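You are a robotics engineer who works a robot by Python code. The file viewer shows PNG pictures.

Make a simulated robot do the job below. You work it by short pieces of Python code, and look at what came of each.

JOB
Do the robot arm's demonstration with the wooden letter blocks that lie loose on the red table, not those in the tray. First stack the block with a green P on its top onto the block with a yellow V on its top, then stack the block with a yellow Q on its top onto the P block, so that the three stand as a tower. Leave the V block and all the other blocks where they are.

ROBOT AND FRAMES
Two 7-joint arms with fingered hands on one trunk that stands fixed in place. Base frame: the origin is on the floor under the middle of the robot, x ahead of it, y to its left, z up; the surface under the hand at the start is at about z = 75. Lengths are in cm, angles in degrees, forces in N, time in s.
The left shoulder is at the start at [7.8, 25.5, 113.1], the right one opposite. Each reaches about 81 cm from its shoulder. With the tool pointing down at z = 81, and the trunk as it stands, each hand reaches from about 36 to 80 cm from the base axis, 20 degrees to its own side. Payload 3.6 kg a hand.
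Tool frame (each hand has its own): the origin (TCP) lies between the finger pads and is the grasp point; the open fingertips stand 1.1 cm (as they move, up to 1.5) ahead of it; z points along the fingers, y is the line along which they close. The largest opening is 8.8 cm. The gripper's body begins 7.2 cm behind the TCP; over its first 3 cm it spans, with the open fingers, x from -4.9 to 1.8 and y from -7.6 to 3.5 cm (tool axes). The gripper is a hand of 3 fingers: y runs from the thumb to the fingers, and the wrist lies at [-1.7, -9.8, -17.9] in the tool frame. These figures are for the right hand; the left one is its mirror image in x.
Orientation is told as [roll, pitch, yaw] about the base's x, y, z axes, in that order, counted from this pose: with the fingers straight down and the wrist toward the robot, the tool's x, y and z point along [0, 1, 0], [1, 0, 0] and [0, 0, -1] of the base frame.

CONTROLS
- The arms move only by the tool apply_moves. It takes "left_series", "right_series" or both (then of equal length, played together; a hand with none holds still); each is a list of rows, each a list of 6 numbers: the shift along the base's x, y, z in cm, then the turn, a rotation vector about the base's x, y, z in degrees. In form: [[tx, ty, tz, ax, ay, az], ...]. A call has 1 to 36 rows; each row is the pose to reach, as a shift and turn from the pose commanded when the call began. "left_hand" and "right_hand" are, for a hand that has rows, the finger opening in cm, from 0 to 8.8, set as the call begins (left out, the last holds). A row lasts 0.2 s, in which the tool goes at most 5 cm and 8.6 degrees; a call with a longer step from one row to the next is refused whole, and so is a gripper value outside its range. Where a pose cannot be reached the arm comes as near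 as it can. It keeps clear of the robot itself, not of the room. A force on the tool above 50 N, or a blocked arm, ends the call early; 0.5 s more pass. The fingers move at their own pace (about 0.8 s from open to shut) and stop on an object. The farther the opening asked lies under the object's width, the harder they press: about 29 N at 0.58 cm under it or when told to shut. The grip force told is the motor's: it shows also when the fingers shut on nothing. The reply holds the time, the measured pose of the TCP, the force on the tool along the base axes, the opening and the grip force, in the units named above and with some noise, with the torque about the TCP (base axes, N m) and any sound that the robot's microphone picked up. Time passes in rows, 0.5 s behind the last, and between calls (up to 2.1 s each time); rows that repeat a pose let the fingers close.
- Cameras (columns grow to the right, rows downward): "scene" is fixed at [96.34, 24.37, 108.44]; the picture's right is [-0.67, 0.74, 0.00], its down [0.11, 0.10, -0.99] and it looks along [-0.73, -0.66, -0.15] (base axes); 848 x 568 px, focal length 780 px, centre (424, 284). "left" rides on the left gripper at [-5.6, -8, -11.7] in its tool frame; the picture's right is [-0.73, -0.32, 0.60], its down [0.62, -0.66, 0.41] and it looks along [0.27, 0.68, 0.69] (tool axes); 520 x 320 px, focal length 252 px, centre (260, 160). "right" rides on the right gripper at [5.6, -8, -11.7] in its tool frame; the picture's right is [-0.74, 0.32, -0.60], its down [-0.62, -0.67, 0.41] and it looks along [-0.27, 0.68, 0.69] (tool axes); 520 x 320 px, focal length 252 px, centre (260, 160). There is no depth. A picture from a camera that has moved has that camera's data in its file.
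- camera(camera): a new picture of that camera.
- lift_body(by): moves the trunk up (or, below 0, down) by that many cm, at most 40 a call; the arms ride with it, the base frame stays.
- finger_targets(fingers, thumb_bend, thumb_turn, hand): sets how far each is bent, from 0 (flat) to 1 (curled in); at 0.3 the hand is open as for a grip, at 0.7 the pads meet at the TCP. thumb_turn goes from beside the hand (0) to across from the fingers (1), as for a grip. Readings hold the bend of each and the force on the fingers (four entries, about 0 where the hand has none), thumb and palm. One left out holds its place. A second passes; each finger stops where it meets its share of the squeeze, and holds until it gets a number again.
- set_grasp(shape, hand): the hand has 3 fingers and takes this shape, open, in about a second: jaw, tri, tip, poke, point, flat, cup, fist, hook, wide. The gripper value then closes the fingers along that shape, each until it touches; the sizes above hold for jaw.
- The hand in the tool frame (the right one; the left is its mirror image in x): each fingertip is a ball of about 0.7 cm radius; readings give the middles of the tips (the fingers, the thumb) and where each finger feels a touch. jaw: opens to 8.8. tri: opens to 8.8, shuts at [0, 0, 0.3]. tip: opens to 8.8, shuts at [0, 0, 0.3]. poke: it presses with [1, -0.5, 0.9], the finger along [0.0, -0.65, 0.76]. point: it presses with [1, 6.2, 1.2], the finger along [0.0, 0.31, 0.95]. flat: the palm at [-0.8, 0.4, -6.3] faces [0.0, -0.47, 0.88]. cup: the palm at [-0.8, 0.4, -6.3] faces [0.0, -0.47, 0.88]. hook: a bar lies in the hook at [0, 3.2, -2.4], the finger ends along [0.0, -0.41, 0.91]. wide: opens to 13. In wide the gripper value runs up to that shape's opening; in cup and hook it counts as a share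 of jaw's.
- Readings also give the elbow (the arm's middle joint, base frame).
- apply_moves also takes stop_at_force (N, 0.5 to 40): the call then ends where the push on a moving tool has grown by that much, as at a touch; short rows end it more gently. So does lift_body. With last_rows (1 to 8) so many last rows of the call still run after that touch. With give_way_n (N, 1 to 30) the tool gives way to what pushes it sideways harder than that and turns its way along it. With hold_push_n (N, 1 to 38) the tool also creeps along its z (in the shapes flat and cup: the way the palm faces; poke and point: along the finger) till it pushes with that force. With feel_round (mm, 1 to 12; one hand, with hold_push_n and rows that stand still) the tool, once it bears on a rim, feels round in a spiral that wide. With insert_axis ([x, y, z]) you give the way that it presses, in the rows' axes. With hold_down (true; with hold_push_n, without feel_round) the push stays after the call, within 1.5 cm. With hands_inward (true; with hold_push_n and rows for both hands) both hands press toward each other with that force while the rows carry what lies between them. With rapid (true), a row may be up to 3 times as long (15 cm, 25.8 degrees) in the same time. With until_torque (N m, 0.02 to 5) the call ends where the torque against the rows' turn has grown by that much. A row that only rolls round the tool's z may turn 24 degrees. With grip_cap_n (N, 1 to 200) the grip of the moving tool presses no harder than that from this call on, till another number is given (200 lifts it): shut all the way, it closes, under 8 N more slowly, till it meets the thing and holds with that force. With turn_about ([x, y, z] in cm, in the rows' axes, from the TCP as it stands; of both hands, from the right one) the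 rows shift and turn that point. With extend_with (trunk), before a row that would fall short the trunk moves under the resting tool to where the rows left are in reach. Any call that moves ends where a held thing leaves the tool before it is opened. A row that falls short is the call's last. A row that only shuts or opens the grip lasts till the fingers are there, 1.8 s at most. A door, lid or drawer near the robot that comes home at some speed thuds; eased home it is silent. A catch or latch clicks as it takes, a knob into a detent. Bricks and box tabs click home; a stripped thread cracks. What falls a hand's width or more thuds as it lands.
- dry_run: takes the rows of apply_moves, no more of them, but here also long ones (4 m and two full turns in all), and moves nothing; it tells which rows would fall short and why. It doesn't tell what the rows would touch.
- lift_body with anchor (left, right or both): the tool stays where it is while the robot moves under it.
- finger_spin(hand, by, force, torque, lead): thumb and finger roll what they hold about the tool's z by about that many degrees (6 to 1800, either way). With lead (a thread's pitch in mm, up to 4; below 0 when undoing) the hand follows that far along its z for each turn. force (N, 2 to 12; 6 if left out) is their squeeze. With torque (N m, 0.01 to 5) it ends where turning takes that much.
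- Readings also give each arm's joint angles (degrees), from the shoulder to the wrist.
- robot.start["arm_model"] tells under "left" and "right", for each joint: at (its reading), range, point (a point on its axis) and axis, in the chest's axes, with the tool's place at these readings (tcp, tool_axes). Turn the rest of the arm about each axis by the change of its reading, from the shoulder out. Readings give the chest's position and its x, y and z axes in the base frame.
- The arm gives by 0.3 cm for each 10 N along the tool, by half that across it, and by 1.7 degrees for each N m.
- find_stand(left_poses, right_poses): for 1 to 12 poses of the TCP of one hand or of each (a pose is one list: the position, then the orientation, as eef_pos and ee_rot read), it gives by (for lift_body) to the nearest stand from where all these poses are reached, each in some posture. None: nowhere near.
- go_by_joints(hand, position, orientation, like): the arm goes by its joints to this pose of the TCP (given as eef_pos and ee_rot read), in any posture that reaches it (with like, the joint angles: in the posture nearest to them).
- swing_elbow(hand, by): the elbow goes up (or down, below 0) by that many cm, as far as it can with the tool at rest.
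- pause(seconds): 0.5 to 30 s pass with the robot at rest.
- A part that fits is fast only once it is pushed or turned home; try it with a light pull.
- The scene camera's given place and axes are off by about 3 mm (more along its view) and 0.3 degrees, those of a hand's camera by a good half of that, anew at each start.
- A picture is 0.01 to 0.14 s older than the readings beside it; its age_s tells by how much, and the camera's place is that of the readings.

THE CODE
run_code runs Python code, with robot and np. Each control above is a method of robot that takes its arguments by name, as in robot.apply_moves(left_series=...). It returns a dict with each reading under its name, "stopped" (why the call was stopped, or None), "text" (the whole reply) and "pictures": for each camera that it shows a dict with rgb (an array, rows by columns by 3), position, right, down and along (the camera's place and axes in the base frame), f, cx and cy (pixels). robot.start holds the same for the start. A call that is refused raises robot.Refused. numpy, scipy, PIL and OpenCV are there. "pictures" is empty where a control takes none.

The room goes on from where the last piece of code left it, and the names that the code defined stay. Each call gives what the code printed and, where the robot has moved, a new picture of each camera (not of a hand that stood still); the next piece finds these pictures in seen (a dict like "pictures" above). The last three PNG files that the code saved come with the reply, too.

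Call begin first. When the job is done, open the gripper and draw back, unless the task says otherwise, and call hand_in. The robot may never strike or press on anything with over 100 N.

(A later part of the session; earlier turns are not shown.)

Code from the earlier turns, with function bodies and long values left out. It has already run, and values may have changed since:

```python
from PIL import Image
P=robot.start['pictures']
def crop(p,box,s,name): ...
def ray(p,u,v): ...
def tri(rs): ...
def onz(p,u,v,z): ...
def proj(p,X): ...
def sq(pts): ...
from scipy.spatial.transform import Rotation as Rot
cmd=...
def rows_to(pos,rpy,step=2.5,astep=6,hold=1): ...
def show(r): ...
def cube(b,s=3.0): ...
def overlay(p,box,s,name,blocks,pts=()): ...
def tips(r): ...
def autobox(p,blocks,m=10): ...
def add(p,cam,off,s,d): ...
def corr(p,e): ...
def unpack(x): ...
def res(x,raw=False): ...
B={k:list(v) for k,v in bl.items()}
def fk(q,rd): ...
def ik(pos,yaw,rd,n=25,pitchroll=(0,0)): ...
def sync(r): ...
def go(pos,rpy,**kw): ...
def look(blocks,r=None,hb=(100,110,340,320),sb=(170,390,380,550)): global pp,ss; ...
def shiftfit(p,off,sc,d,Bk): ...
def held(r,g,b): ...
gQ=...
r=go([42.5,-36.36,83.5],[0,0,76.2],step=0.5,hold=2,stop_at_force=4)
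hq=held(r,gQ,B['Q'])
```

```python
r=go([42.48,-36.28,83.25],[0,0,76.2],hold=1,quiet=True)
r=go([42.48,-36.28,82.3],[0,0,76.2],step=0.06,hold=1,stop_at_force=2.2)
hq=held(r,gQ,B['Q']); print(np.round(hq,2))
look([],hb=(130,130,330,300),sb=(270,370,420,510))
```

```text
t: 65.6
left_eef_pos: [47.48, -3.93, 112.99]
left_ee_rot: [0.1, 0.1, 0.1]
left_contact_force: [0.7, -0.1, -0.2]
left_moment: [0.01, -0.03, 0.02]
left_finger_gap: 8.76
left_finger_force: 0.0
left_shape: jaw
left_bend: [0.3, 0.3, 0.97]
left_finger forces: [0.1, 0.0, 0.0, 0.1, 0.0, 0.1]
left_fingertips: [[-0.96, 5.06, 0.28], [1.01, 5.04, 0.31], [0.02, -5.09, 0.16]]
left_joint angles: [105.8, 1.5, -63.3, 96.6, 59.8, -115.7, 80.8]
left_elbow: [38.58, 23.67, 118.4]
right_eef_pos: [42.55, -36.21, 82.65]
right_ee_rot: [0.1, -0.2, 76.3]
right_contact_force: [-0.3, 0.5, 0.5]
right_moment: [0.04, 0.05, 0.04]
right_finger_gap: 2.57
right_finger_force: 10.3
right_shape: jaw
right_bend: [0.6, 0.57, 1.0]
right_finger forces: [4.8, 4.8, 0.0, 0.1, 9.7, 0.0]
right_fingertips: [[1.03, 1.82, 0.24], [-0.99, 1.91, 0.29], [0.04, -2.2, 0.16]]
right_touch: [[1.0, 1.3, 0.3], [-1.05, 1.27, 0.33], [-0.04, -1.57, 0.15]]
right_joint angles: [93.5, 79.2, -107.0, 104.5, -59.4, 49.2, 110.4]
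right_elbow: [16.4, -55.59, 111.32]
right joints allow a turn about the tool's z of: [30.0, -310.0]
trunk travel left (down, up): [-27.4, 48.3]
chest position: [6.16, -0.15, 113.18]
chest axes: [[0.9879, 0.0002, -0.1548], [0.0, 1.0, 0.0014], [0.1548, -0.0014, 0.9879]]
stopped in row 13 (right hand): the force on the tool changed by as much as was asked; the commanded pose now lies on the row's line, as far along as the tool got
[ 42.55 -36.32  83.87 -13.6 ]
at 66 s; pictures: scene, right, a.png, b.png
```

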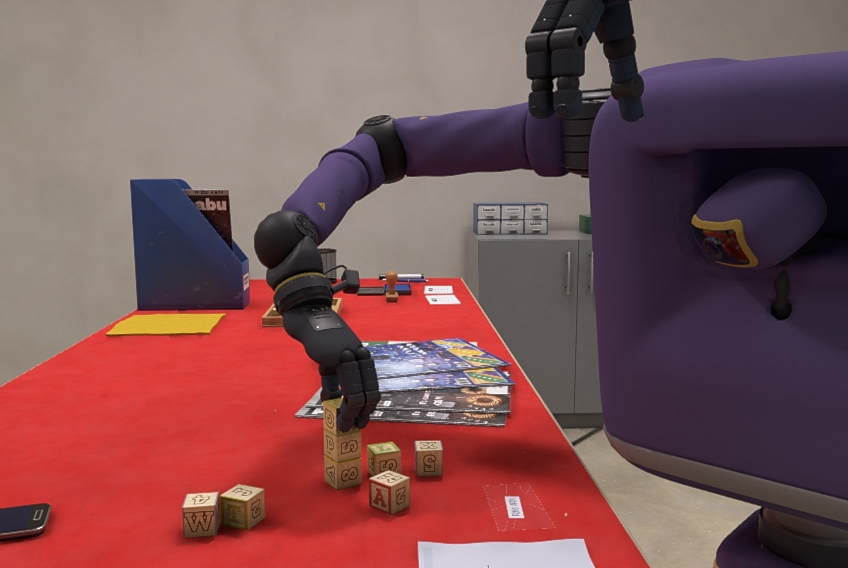

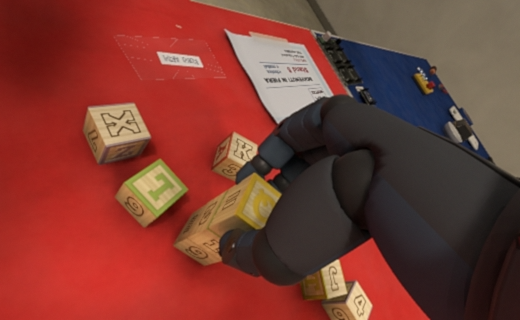

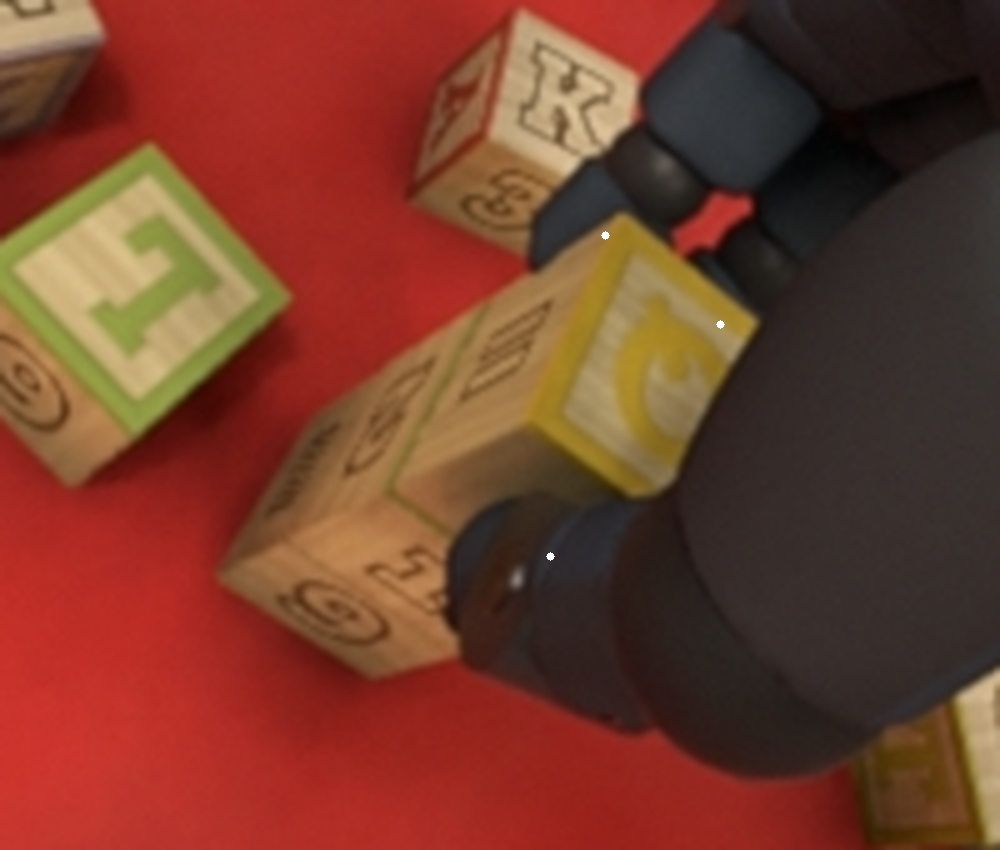

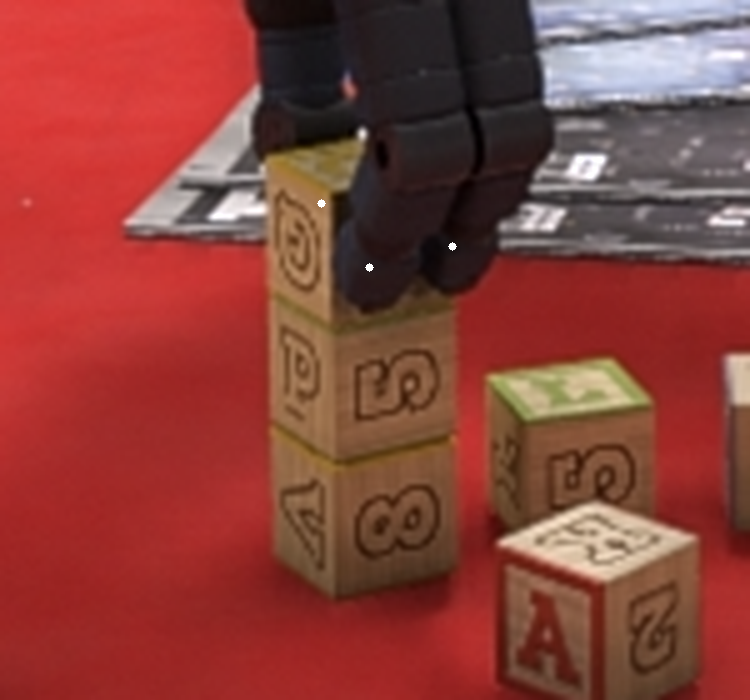

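```python
cmd['pos']=np.array([42.48,-36.28,82.65]); cmd['R']=Rot.from_euler('xyz',[0,0,76.2],degrees=True)
r=go([42.48,-36.28,82.65],[0,0,76.2],hold=4,right_hand=4.2,quiet=True)
r=go([42.48,-36.28,82.65],[0,0,76.2],hold=3,right_hand=7.0,quiet=True)
r=go([42.48,-36.28,90],[0,0,76.2],step=1.0,quiet=True)
r=go([47,-41,98],[0,0,76.2],step=2,right_hand=8.8)
robot.pause(seconds=3)
pp=robot.camera(camera='right')['pictures']['right']; ss=robot.camera(camera='scene')['pictures']['scene']
crop(pp,(30,80,290,300),4,'a.png'); crop(ss,(160,380,480,560),4,'b.png')
d=np.abs(ss['rgb'].astype(int)-P['scene']['rgb'].astype(int)).max(2)
Image.fromarray(np.clip(d*3,0,255).astype(np.uint8)).save('c.png')
```

```text
stopped None
right_eef_pos [47.05, -40.99, 98.02]
right_ee_rot [0.1, -0.4, 76.3]
right_contact_force [0.0, 0.1, -0.5]
right_finger_gap 8.31
right_finger_force 0.1
right_finger forces [0.0, 0.0, 0.1, 0.0, 0.0, 0.0]
right_fingertips [[0.99, 5.06, 0.36], [-1.06, 5.08, 0.42], [0.03, -5.09, 0.12]]
right_joint angles [106.3, 77.5, -93.4, 92.1, -55.0, 76.4, 115.4]
right_elbow [17.55, -55.26, 114.32]
at 76 s; pictures: scene, right, a.png, b.png, c.png
```

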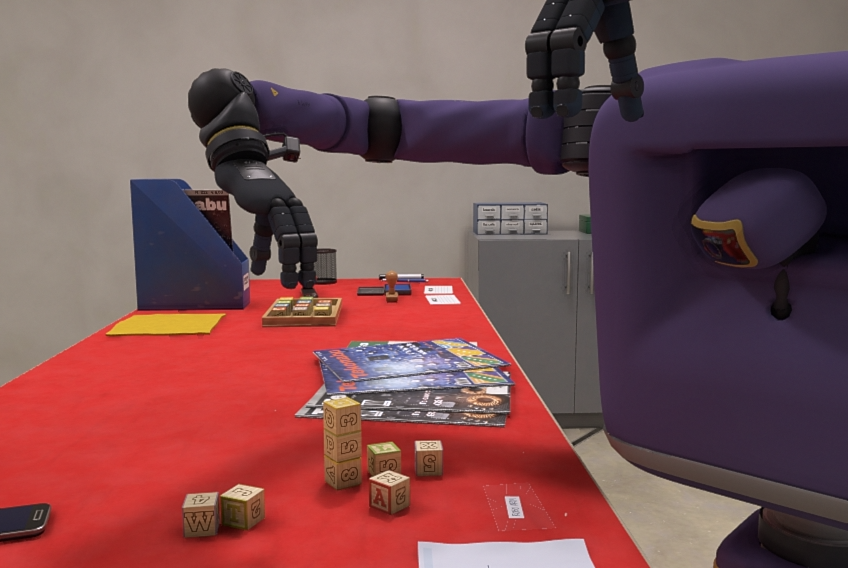

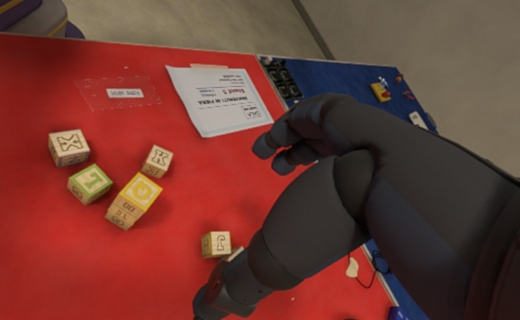

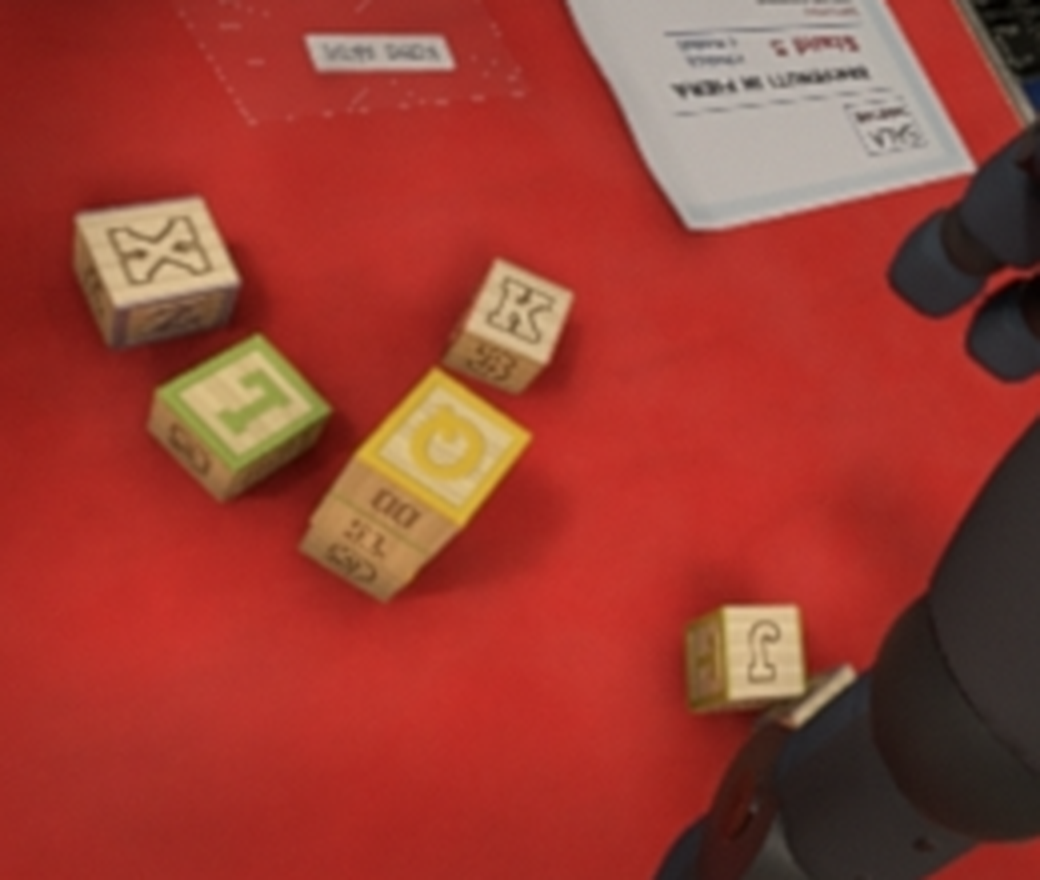

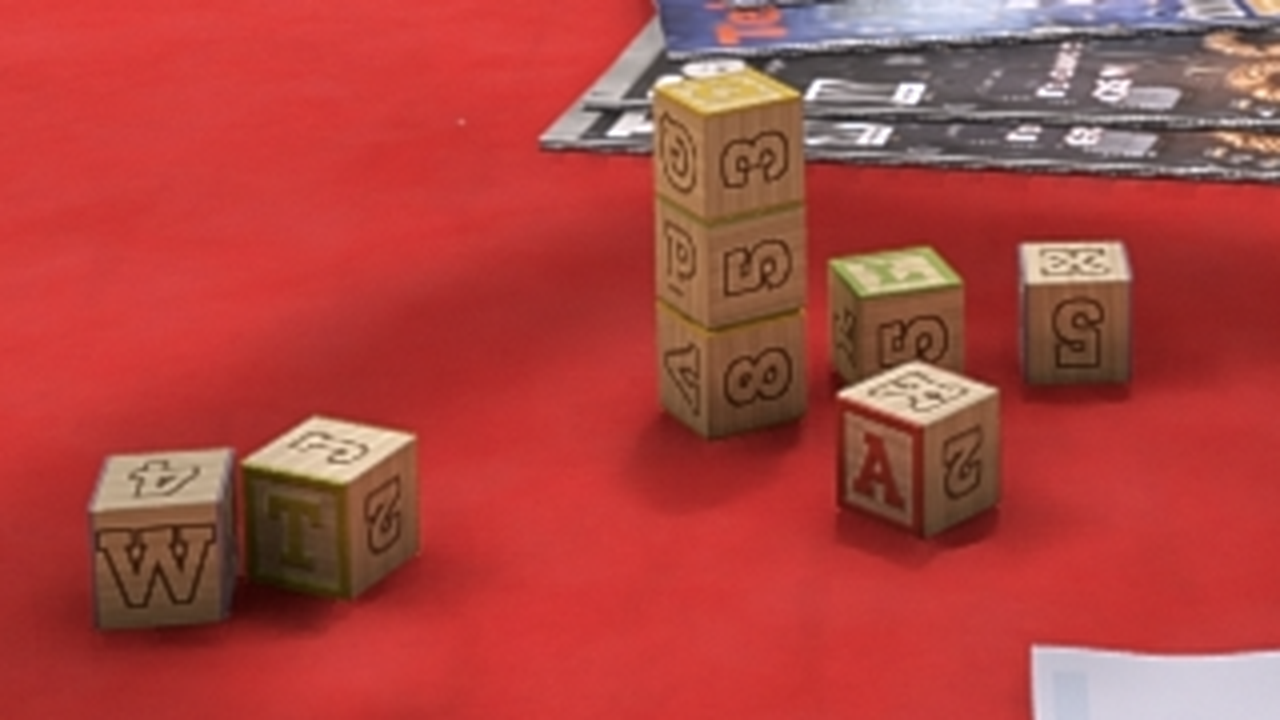

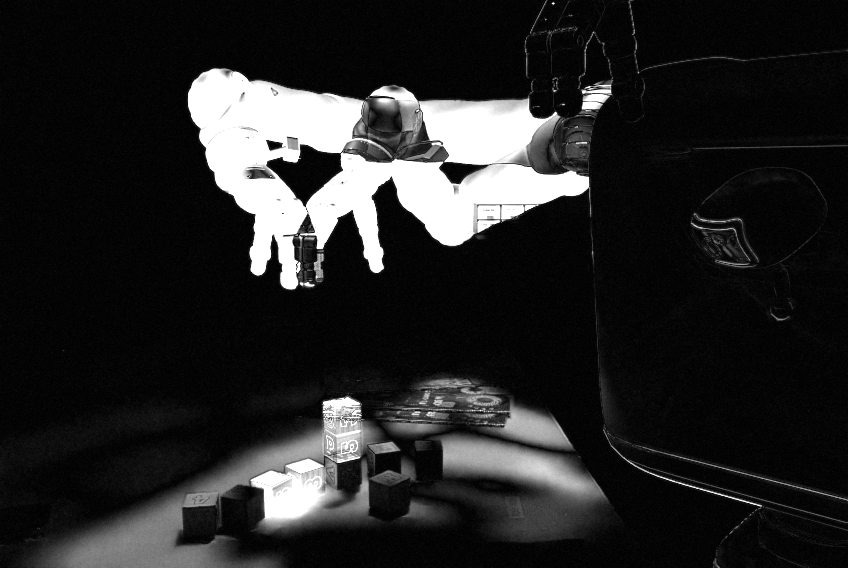

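Request:
hand_in()

```text
Handed in.
```

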